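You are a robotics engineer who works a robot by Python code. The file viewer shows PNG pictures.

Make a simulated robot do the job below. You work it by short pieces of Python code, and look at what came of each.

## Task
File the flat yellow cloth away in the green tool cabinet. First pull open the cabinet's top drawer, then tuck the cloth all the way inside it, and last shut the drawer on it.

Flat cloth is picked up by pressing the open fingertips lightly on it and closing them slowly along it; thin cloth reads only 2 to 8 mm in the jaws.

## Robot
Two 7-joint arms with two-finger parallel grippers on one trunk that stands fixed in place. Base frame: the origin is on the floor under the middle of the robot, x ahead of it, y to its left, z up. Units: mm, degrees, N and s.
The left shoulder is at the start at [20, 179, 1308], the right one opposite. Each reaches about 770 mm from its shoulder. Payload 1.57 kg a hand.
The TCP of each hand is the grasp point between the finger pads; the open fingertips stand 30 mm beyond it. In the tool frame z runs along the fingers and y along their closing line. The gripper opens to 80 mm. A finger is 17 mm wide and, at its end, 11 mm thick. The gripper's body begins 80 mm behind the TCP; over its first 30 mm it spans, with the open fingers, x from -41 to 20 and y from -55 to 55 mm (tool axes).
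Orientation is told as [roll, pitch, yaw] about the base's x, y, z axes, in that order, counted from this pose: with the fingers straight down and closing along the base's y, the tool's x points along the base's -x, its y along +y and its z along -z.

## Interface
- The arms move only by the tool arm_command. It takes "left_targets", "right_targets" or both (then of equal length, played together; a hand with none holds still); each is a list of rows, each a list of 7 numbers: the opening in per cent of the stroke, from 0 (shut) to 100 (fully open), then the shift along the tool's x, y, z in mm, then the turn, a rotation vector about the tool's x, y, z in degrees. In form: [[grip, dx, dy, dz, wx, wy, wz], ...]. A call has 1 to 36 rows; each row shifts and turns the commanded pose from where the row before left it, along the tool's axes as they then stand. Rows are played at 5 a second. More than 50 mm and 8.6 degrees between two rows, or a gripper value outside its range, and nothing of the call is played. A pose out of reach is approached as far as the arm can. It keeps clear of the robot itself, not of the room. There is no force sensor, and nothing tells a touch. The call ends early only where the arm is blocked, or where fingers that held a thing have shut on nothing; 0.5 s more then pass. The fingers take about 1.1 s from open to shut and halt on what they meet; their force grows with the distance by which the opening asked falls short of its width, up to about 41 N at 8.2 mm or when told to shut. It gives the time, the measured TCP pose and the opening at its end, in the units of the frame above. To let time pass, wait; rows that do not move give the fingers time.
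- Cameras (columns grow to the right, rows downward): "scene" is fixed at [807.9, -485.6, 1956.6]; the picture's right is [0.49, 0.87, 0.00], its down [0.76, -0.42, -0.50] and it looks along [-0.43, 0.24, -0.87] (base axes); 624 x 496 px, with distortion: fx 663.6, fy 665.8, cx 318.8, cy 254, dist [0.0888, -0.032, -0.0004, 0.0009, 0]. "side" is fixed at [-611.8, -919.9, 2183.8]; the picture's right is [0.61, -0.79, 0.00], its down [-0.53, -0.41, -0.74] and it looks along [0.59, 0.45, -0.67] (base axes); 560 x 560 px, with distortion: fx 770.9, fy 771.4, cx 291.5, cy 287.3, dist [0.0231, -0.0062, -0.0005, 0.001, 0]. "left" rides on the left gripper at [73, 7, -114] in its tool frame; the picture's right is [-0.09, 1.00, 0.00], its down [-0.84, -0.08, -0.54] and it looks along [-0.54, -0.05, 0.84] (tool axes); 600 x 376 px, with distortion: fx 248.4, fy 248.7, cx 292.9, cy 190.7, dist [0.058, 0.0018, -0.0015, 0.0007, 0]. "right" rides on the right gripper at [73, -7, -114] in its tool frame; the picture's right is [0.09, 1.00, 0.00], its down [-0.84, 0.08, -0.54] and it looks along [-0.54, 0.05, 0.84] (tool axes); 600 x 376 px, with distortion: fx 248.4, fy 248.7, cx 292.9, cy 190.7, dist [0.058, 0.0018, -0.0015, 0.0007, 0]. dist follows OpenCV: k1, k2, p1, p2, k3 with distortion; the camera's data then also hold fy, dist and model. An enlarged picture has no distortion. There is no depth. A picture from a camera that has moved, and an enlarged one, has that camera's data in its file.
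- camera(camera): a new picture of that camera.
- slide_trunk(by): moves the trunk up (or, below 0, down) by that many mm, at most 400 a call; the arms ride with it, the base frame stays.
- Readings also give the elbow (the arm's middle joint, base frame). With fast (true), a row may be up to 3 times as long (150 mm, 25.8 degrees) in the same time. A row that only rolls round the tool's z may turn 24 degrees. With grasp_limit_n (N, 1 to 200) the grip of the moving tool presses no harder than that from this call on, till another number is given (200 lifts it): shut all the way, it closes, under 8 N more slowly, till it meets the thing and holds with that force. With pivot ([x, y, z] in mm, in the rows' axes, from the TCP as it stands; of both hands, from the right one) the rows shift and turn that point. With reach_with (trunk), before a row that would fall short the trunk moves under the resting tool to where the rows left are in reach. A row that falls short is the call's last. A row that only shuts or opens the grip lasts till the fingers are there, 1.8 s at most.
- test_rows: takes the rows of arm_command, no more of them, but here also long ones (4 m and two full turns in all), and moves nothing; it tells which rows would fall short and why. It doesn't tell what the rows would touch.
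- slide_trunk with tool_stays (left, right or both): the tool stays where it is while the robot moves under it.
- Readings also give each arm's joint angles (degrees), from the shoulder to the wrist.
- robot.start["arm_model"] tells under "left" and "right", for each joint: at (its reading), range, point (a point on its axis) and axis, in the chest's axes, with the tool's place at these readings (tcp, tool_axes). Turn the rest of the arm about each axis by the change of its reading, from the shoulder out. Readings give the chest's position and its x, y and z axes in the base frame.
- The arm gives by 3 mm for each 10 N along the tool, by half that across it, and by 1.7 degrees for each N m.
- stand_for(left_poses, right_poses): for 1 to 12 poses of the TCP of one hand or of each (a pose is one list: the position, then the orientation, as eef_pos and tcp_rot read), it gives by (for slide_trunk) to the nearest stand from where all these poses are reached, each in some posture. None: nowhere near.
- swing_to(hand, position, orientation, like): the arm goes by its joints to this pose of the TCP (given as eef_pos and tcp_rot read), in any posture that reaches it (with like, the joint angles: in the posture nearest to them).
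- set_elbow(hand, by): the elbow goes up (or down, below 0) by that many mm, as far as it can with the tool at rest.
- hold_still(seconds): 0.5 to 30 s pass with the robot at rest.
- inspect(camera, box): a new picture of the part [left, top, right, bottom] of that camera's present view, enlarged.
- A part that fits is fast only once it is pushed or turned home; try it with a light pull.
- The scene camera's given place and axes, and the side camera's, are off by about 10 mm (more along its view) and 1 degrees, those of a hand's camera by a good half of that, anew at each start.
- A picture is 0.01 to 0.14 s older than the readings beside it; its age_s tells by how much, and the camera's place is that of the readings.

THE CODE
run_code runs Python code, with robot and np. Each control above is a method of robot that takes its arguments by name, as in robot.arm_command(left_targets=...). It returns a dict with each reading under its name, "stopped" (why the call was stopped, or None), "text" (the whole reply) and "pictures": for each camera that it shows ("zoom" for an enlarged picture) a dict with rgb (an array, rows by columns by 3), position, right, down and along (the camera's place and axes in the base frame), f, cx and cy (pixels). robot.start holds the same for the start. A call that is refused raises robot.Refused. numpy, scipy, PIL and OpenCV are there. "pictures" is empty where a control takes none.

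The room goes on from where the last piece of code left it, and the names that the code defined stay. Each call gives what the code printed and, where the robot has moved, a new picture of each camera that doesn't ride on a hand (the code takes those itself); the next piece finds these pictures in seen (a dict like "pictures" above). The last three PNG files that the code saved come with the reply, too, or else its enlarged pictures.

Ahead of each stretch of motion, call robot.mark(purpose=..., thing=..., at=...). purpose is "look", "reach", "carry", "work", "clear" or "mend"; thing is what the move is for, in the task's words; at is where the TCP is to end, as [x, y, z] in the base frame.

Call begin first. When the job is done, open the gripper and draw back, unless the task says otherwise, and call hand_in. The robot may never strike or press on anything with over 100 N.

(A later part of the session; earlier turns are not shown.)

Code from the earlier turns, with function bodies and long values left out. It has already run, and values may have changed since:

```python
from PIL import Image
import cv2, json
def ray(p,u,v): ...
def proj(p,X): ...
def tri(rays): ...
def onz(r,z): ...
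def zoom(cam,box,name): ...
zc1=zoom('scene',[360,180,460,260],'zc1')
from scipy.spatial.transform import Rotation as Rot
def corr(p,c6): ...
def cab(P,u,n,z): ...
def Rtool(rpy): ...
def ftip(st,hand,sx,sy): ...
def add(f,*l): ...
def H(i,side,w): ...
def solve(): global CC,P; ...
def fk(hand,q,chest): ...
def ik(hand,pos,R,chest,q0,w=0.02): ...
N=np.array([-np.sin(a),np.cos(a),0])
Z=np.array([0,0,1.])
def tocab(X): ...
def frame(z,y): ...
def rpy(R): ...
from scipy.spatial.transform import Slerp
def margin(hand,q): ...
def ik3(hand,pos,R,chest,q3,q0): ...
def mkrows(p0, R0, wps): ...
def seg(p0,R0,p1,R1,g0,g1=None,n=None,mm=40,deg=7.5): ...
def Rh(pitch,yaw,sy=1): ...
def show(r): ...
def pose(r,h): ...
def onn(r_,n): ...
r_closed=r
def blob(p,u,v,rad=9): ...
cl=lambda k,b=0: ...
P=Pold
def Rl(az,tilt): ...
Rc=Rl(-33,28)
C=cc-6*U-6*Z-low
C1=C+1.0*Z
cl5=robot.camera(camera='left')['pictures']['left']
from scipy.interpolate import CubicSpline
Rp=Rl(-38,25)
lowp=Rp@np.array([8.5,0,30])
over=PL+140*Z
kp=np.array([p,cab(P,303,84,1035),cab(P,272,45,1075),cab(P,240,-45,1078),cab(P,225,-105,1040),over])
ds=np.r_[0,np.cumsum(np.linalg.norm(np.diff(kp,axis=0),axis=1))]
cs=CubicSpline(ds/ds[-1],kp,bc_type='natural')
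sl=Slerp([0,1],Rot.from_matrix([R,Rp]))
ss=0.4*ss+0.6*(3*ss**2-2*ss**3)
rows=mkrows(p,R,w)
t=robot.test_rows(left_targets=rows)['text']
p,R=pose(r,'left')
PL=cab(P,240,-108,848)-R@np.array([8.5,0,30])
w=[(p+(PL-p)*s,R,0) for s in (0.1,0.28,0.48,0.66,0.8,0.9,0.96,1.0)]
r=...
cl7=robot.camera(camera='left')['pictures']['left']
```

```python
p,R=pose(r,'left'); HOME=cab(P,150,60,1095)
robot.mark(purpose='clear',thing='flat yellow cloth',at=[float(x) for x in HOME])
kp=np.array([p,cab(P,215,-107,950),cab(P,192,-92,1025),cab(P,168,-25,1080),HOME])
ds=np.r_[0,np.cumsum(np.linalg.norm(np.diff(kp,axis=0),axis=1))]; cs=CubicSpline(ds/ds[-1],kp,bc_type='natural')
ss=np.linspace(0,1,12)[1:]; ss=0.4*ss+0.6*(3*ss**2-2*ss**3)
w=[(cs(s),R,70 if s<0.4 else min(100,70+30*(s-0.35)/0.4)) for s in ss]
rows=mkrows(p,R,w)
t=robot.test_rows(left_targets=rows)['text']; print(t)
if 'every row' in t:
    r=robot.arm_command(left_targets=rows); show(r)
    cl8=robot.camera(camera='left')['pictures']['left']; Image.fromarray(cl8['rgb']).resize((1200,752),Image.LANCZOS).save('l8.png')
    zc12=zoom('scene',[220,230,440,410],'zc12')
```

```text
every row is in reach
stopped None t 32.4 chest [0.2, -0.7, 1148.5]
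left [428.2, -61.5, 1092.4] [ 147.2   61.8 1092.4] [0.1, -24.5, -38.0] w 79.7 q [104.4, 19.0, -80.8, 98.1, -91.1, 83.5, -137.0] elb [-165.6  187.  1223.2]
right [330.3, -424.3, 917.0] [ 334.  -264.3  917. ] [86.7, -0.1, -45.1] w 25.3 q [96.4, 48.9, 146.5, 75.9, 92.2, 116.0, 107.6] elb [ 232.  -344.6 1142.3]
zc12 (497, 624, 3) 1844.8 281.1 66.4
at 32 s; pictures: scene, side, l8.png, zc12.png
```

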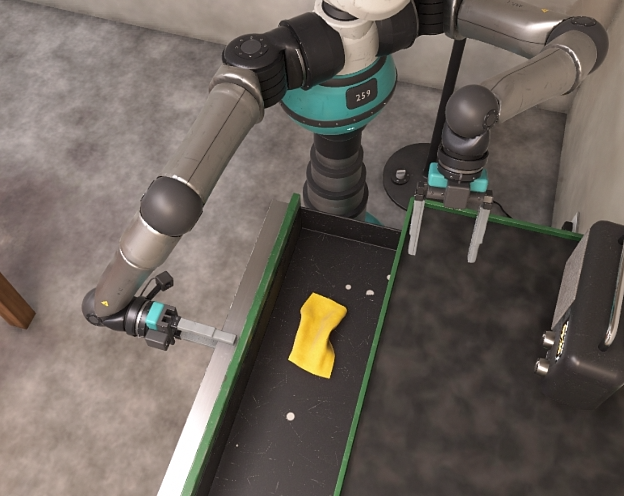

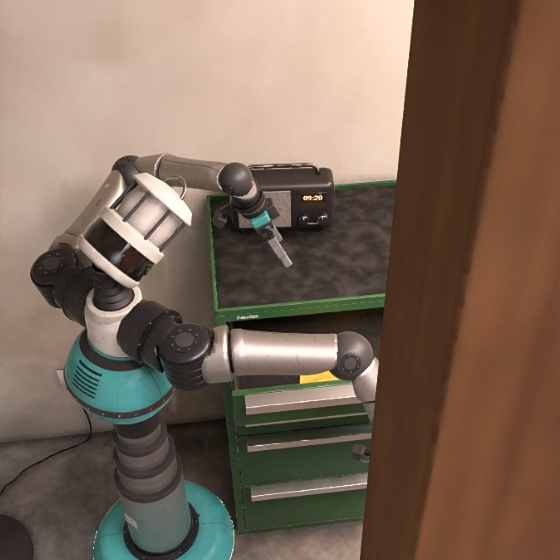

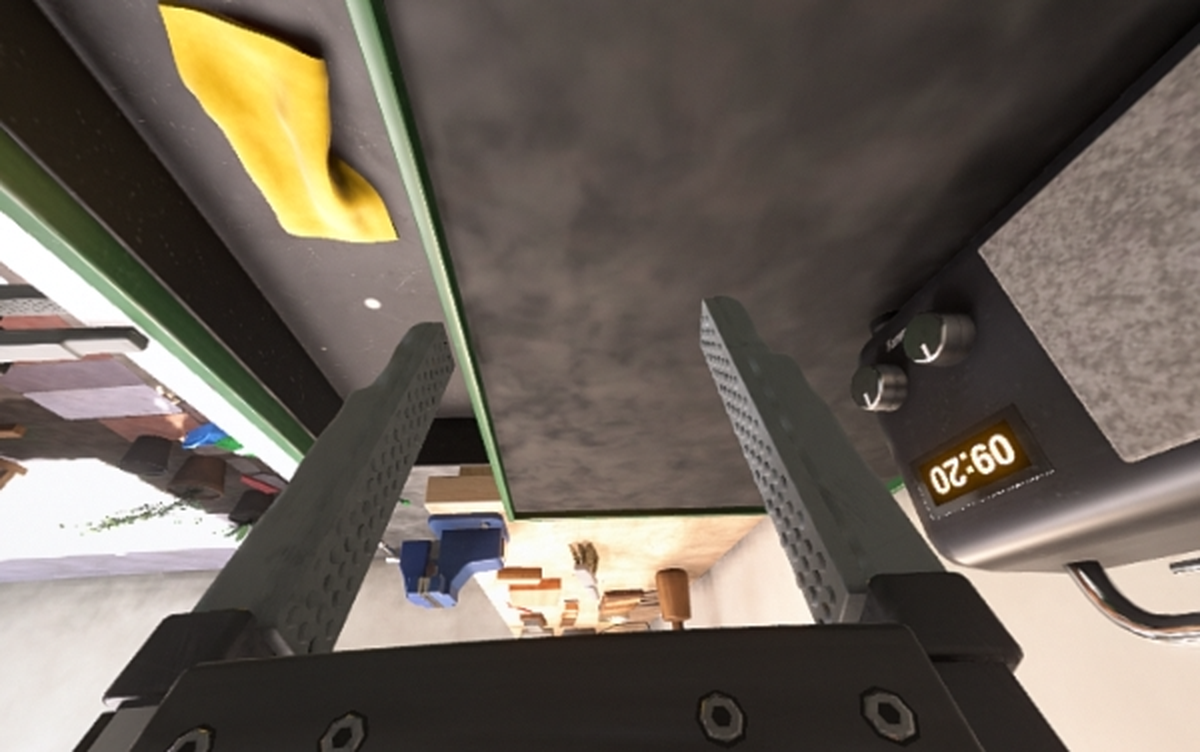

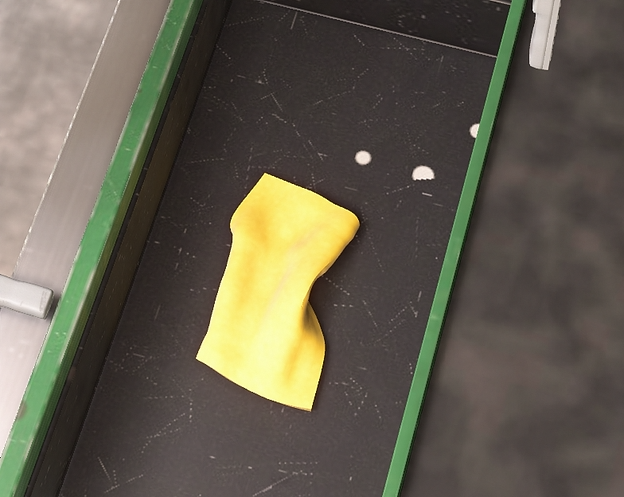

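```python
steps=[6,14,22,28,28,28,28,24,18,12,8,5,3]; print(sum(steps))
d=Rh(4.6,0.1).T@N
rows=[[0]+[float(x) for x in d*s]+[0,0,0] for s in steps]
t=robot.test_rows(right_targets=rows)['text']; print(t)
if 'every row' in t:
    robot.mark(purpose='work',thing='top drawer',at=[float(x) for x in r_closed['right_eef_pos']])
    r=robot.arm_command(right_targets=rows); show(r)
    cr9=robot.camera(camera='right')['pictures']['right']; Image.fromarray(cr9['rgb']).resize((1200,752),Image.LANCZOS).save('r9.png')
    zc13=zoom('scene',[280,330,390,410],'zc13'); zc14=zoom('scene',[360,180,460,260],'zc14')
```

```text
224
every row is in reach
stopped None t 35.3 chest [0.2, -0.3, 1149.7]
left [427.9, -62.3, 1093.0] [ 147.5   61.  1093. ] [0.3, -24.6, -38.0] w 79.7 q [104.3, 18.9, -81.0, 98.0, -91.4, 83.4, -136.9] elb [-165.2  185.7 1225. ]
right [485.8, -267.4, 917.2] [333.3 -43.4 917.2] [86.7, 0.1, -45.4] w 25.6 q [94.9, 13.6, 147.3, 84.8, 125.2, 108.0, 115.5] elb [ 196.3 -171.8 1148.7]
zc13 (497, 624, 3) 3773.5 220.1 -406.7
zc14 (497, 624, 3) 4139.2 -254.8 459.4
at 35 s; pictures: scene, side, r9.png, zc13.png, zc14.png
```

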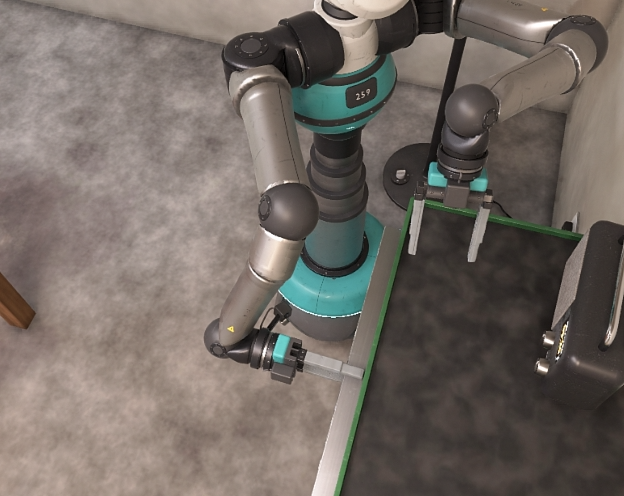

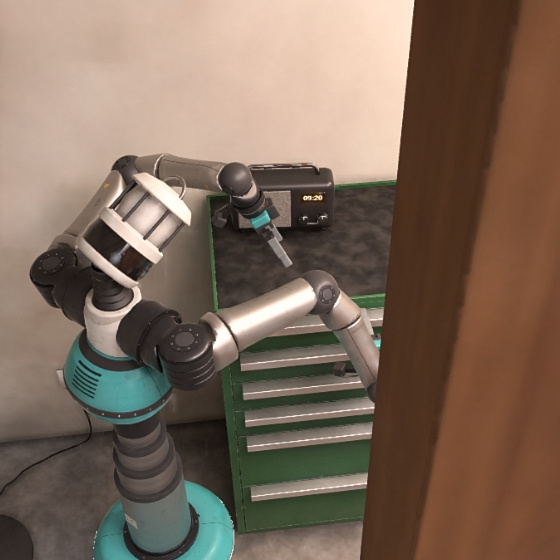

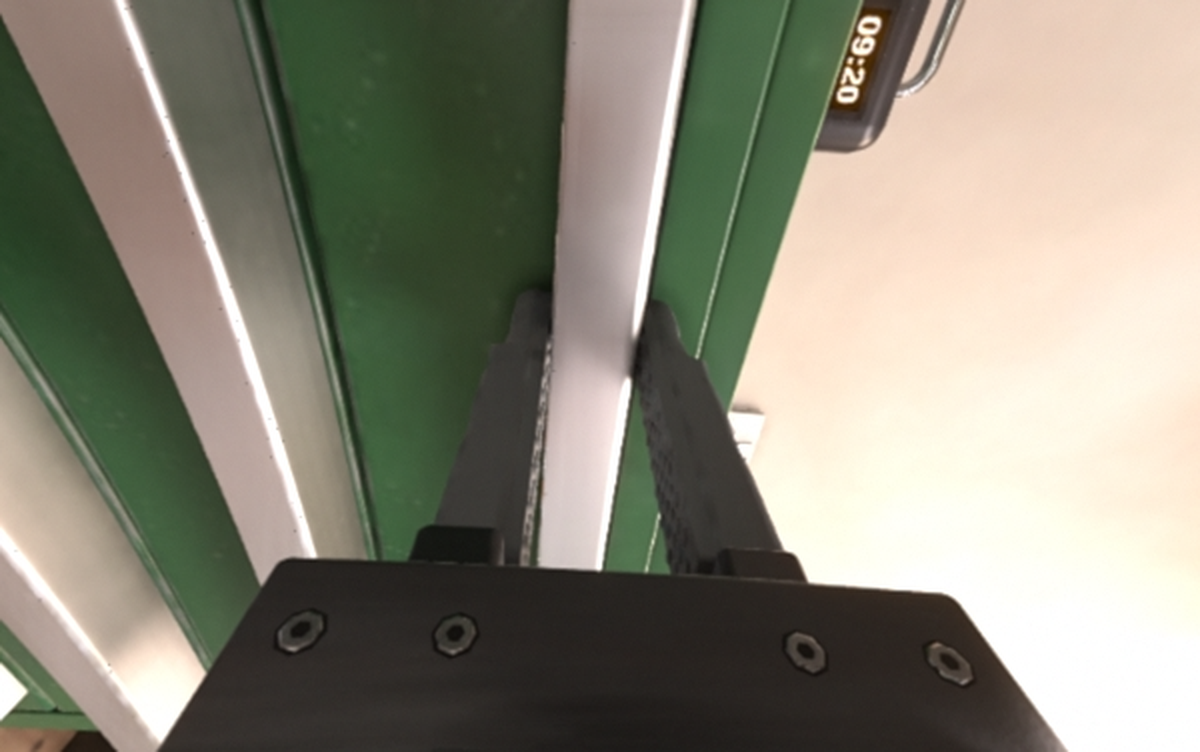

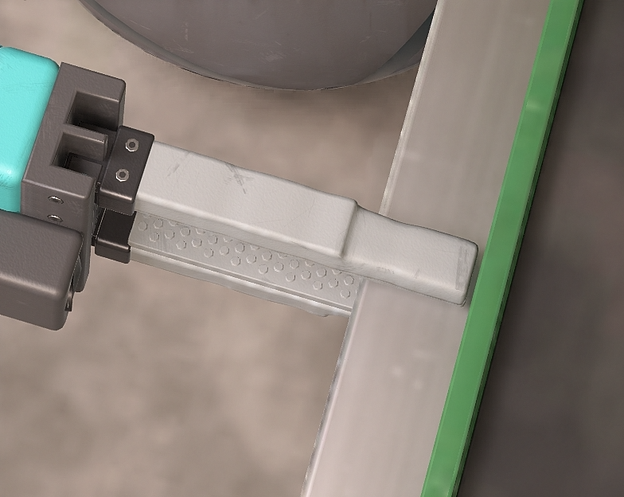

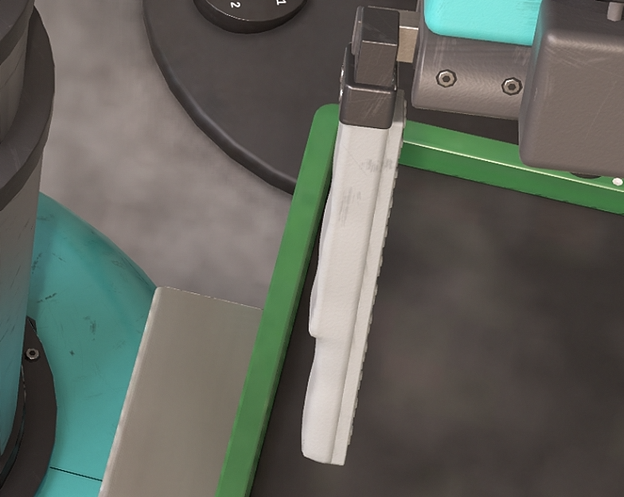

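```python
robot.mark(purpose='clear',thing='top drawer',at=[float(x) for x in np.array(r['right_eef_pos'])-130*N])
mv=lambda g,s:[g]+[float(x) for x in -d*s]+[0,0,0]
rows=[mv(45,1.5),[62,0,0,0,0,0,0],mv(66,14),mv(80,32),mv(95,40),mv(100,32),mv(100,14)]
r=robot.arm_command(right_targets=rows); show(r)
cr10=robot.camera(camera='right')['pictures']['right']; Image.fromarray(cr10['rgb']).resize((1200,752),Image.LANCZOS).save('r10.png')
zc15=zoom('scene',[360,180,460,260],'zc15')
a_=cv2.cvtColor(zc1['rgb'][270:490,90:215],cv2.COLOR_RGB2GRAY).astype(np.float32); b_=cv2.cvtColor(zc15['rgb'][270:490,90:215],cv2.COLOR_RGB2GRAY).astype(np.float32)
print([(int(np.argmax(np.diff(a_[i]))),int(np.argmax(np.diff(b_[i])))) for i in (40,80,120,160)])
```

```text
stopped None t 37.4 chest [0.1, 0.5, 1148.8]
left [427.8, -61.7, 1093.3] [ 147.    61.4 1093.3] [0.1, -24.5, -37.9] w 79.7 q [104.5, 18.9, -80.9, 97.8, -91.1, 83.6, -137.0] elb [-166.5  185.9 1221.3]
right [393.0, -361.2, 916.9] [ 333.8 -175.3  916.9] [85.1, -0.1, -45.2] w 80.0 q [96.3, 31.5, 143.2, 85.2, 106.7, 115.1, 108.2] elb [ 228.8 -259.1 1149.6]
zc15 (497, 624, 3) 4139.2 -254.8 459.4
[(59, 59), (47, 47), (36, 36), (25, 25)]
at 37 s; pictures: scene, side, r10.png, zc15.png
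```

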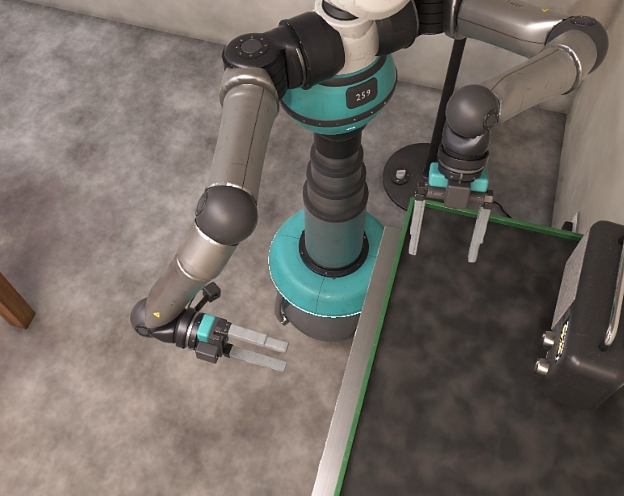

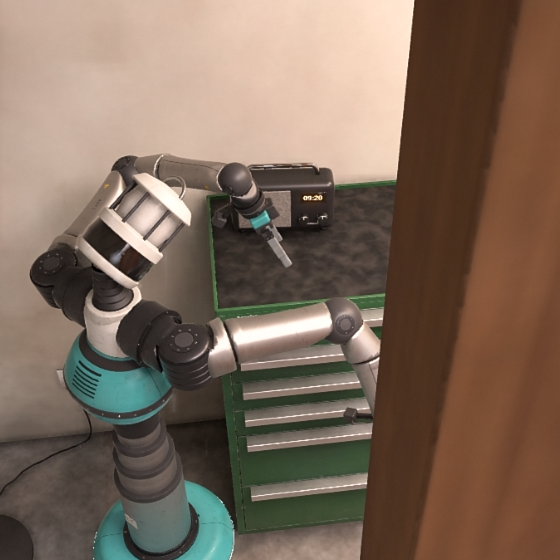

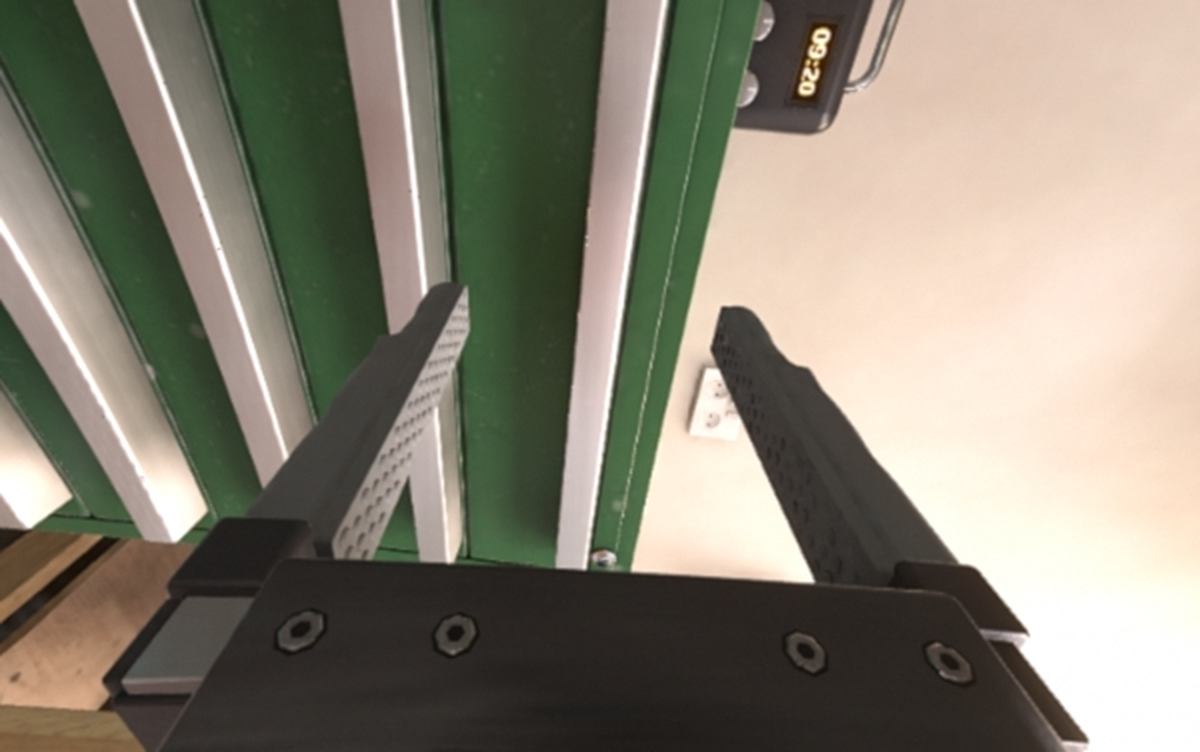

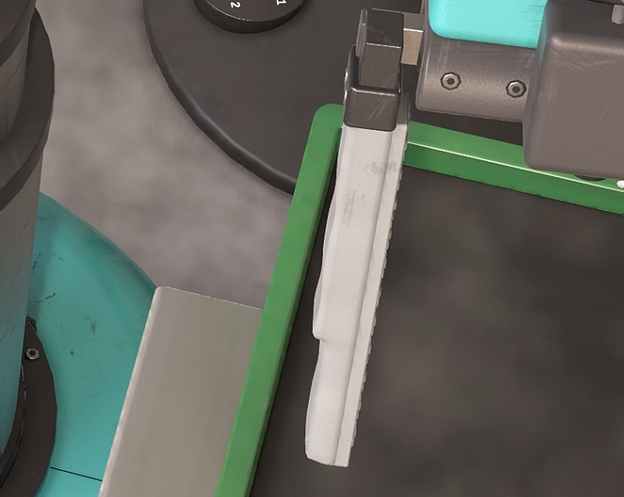

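Request:
hand_in()

```text
Handed in.
```

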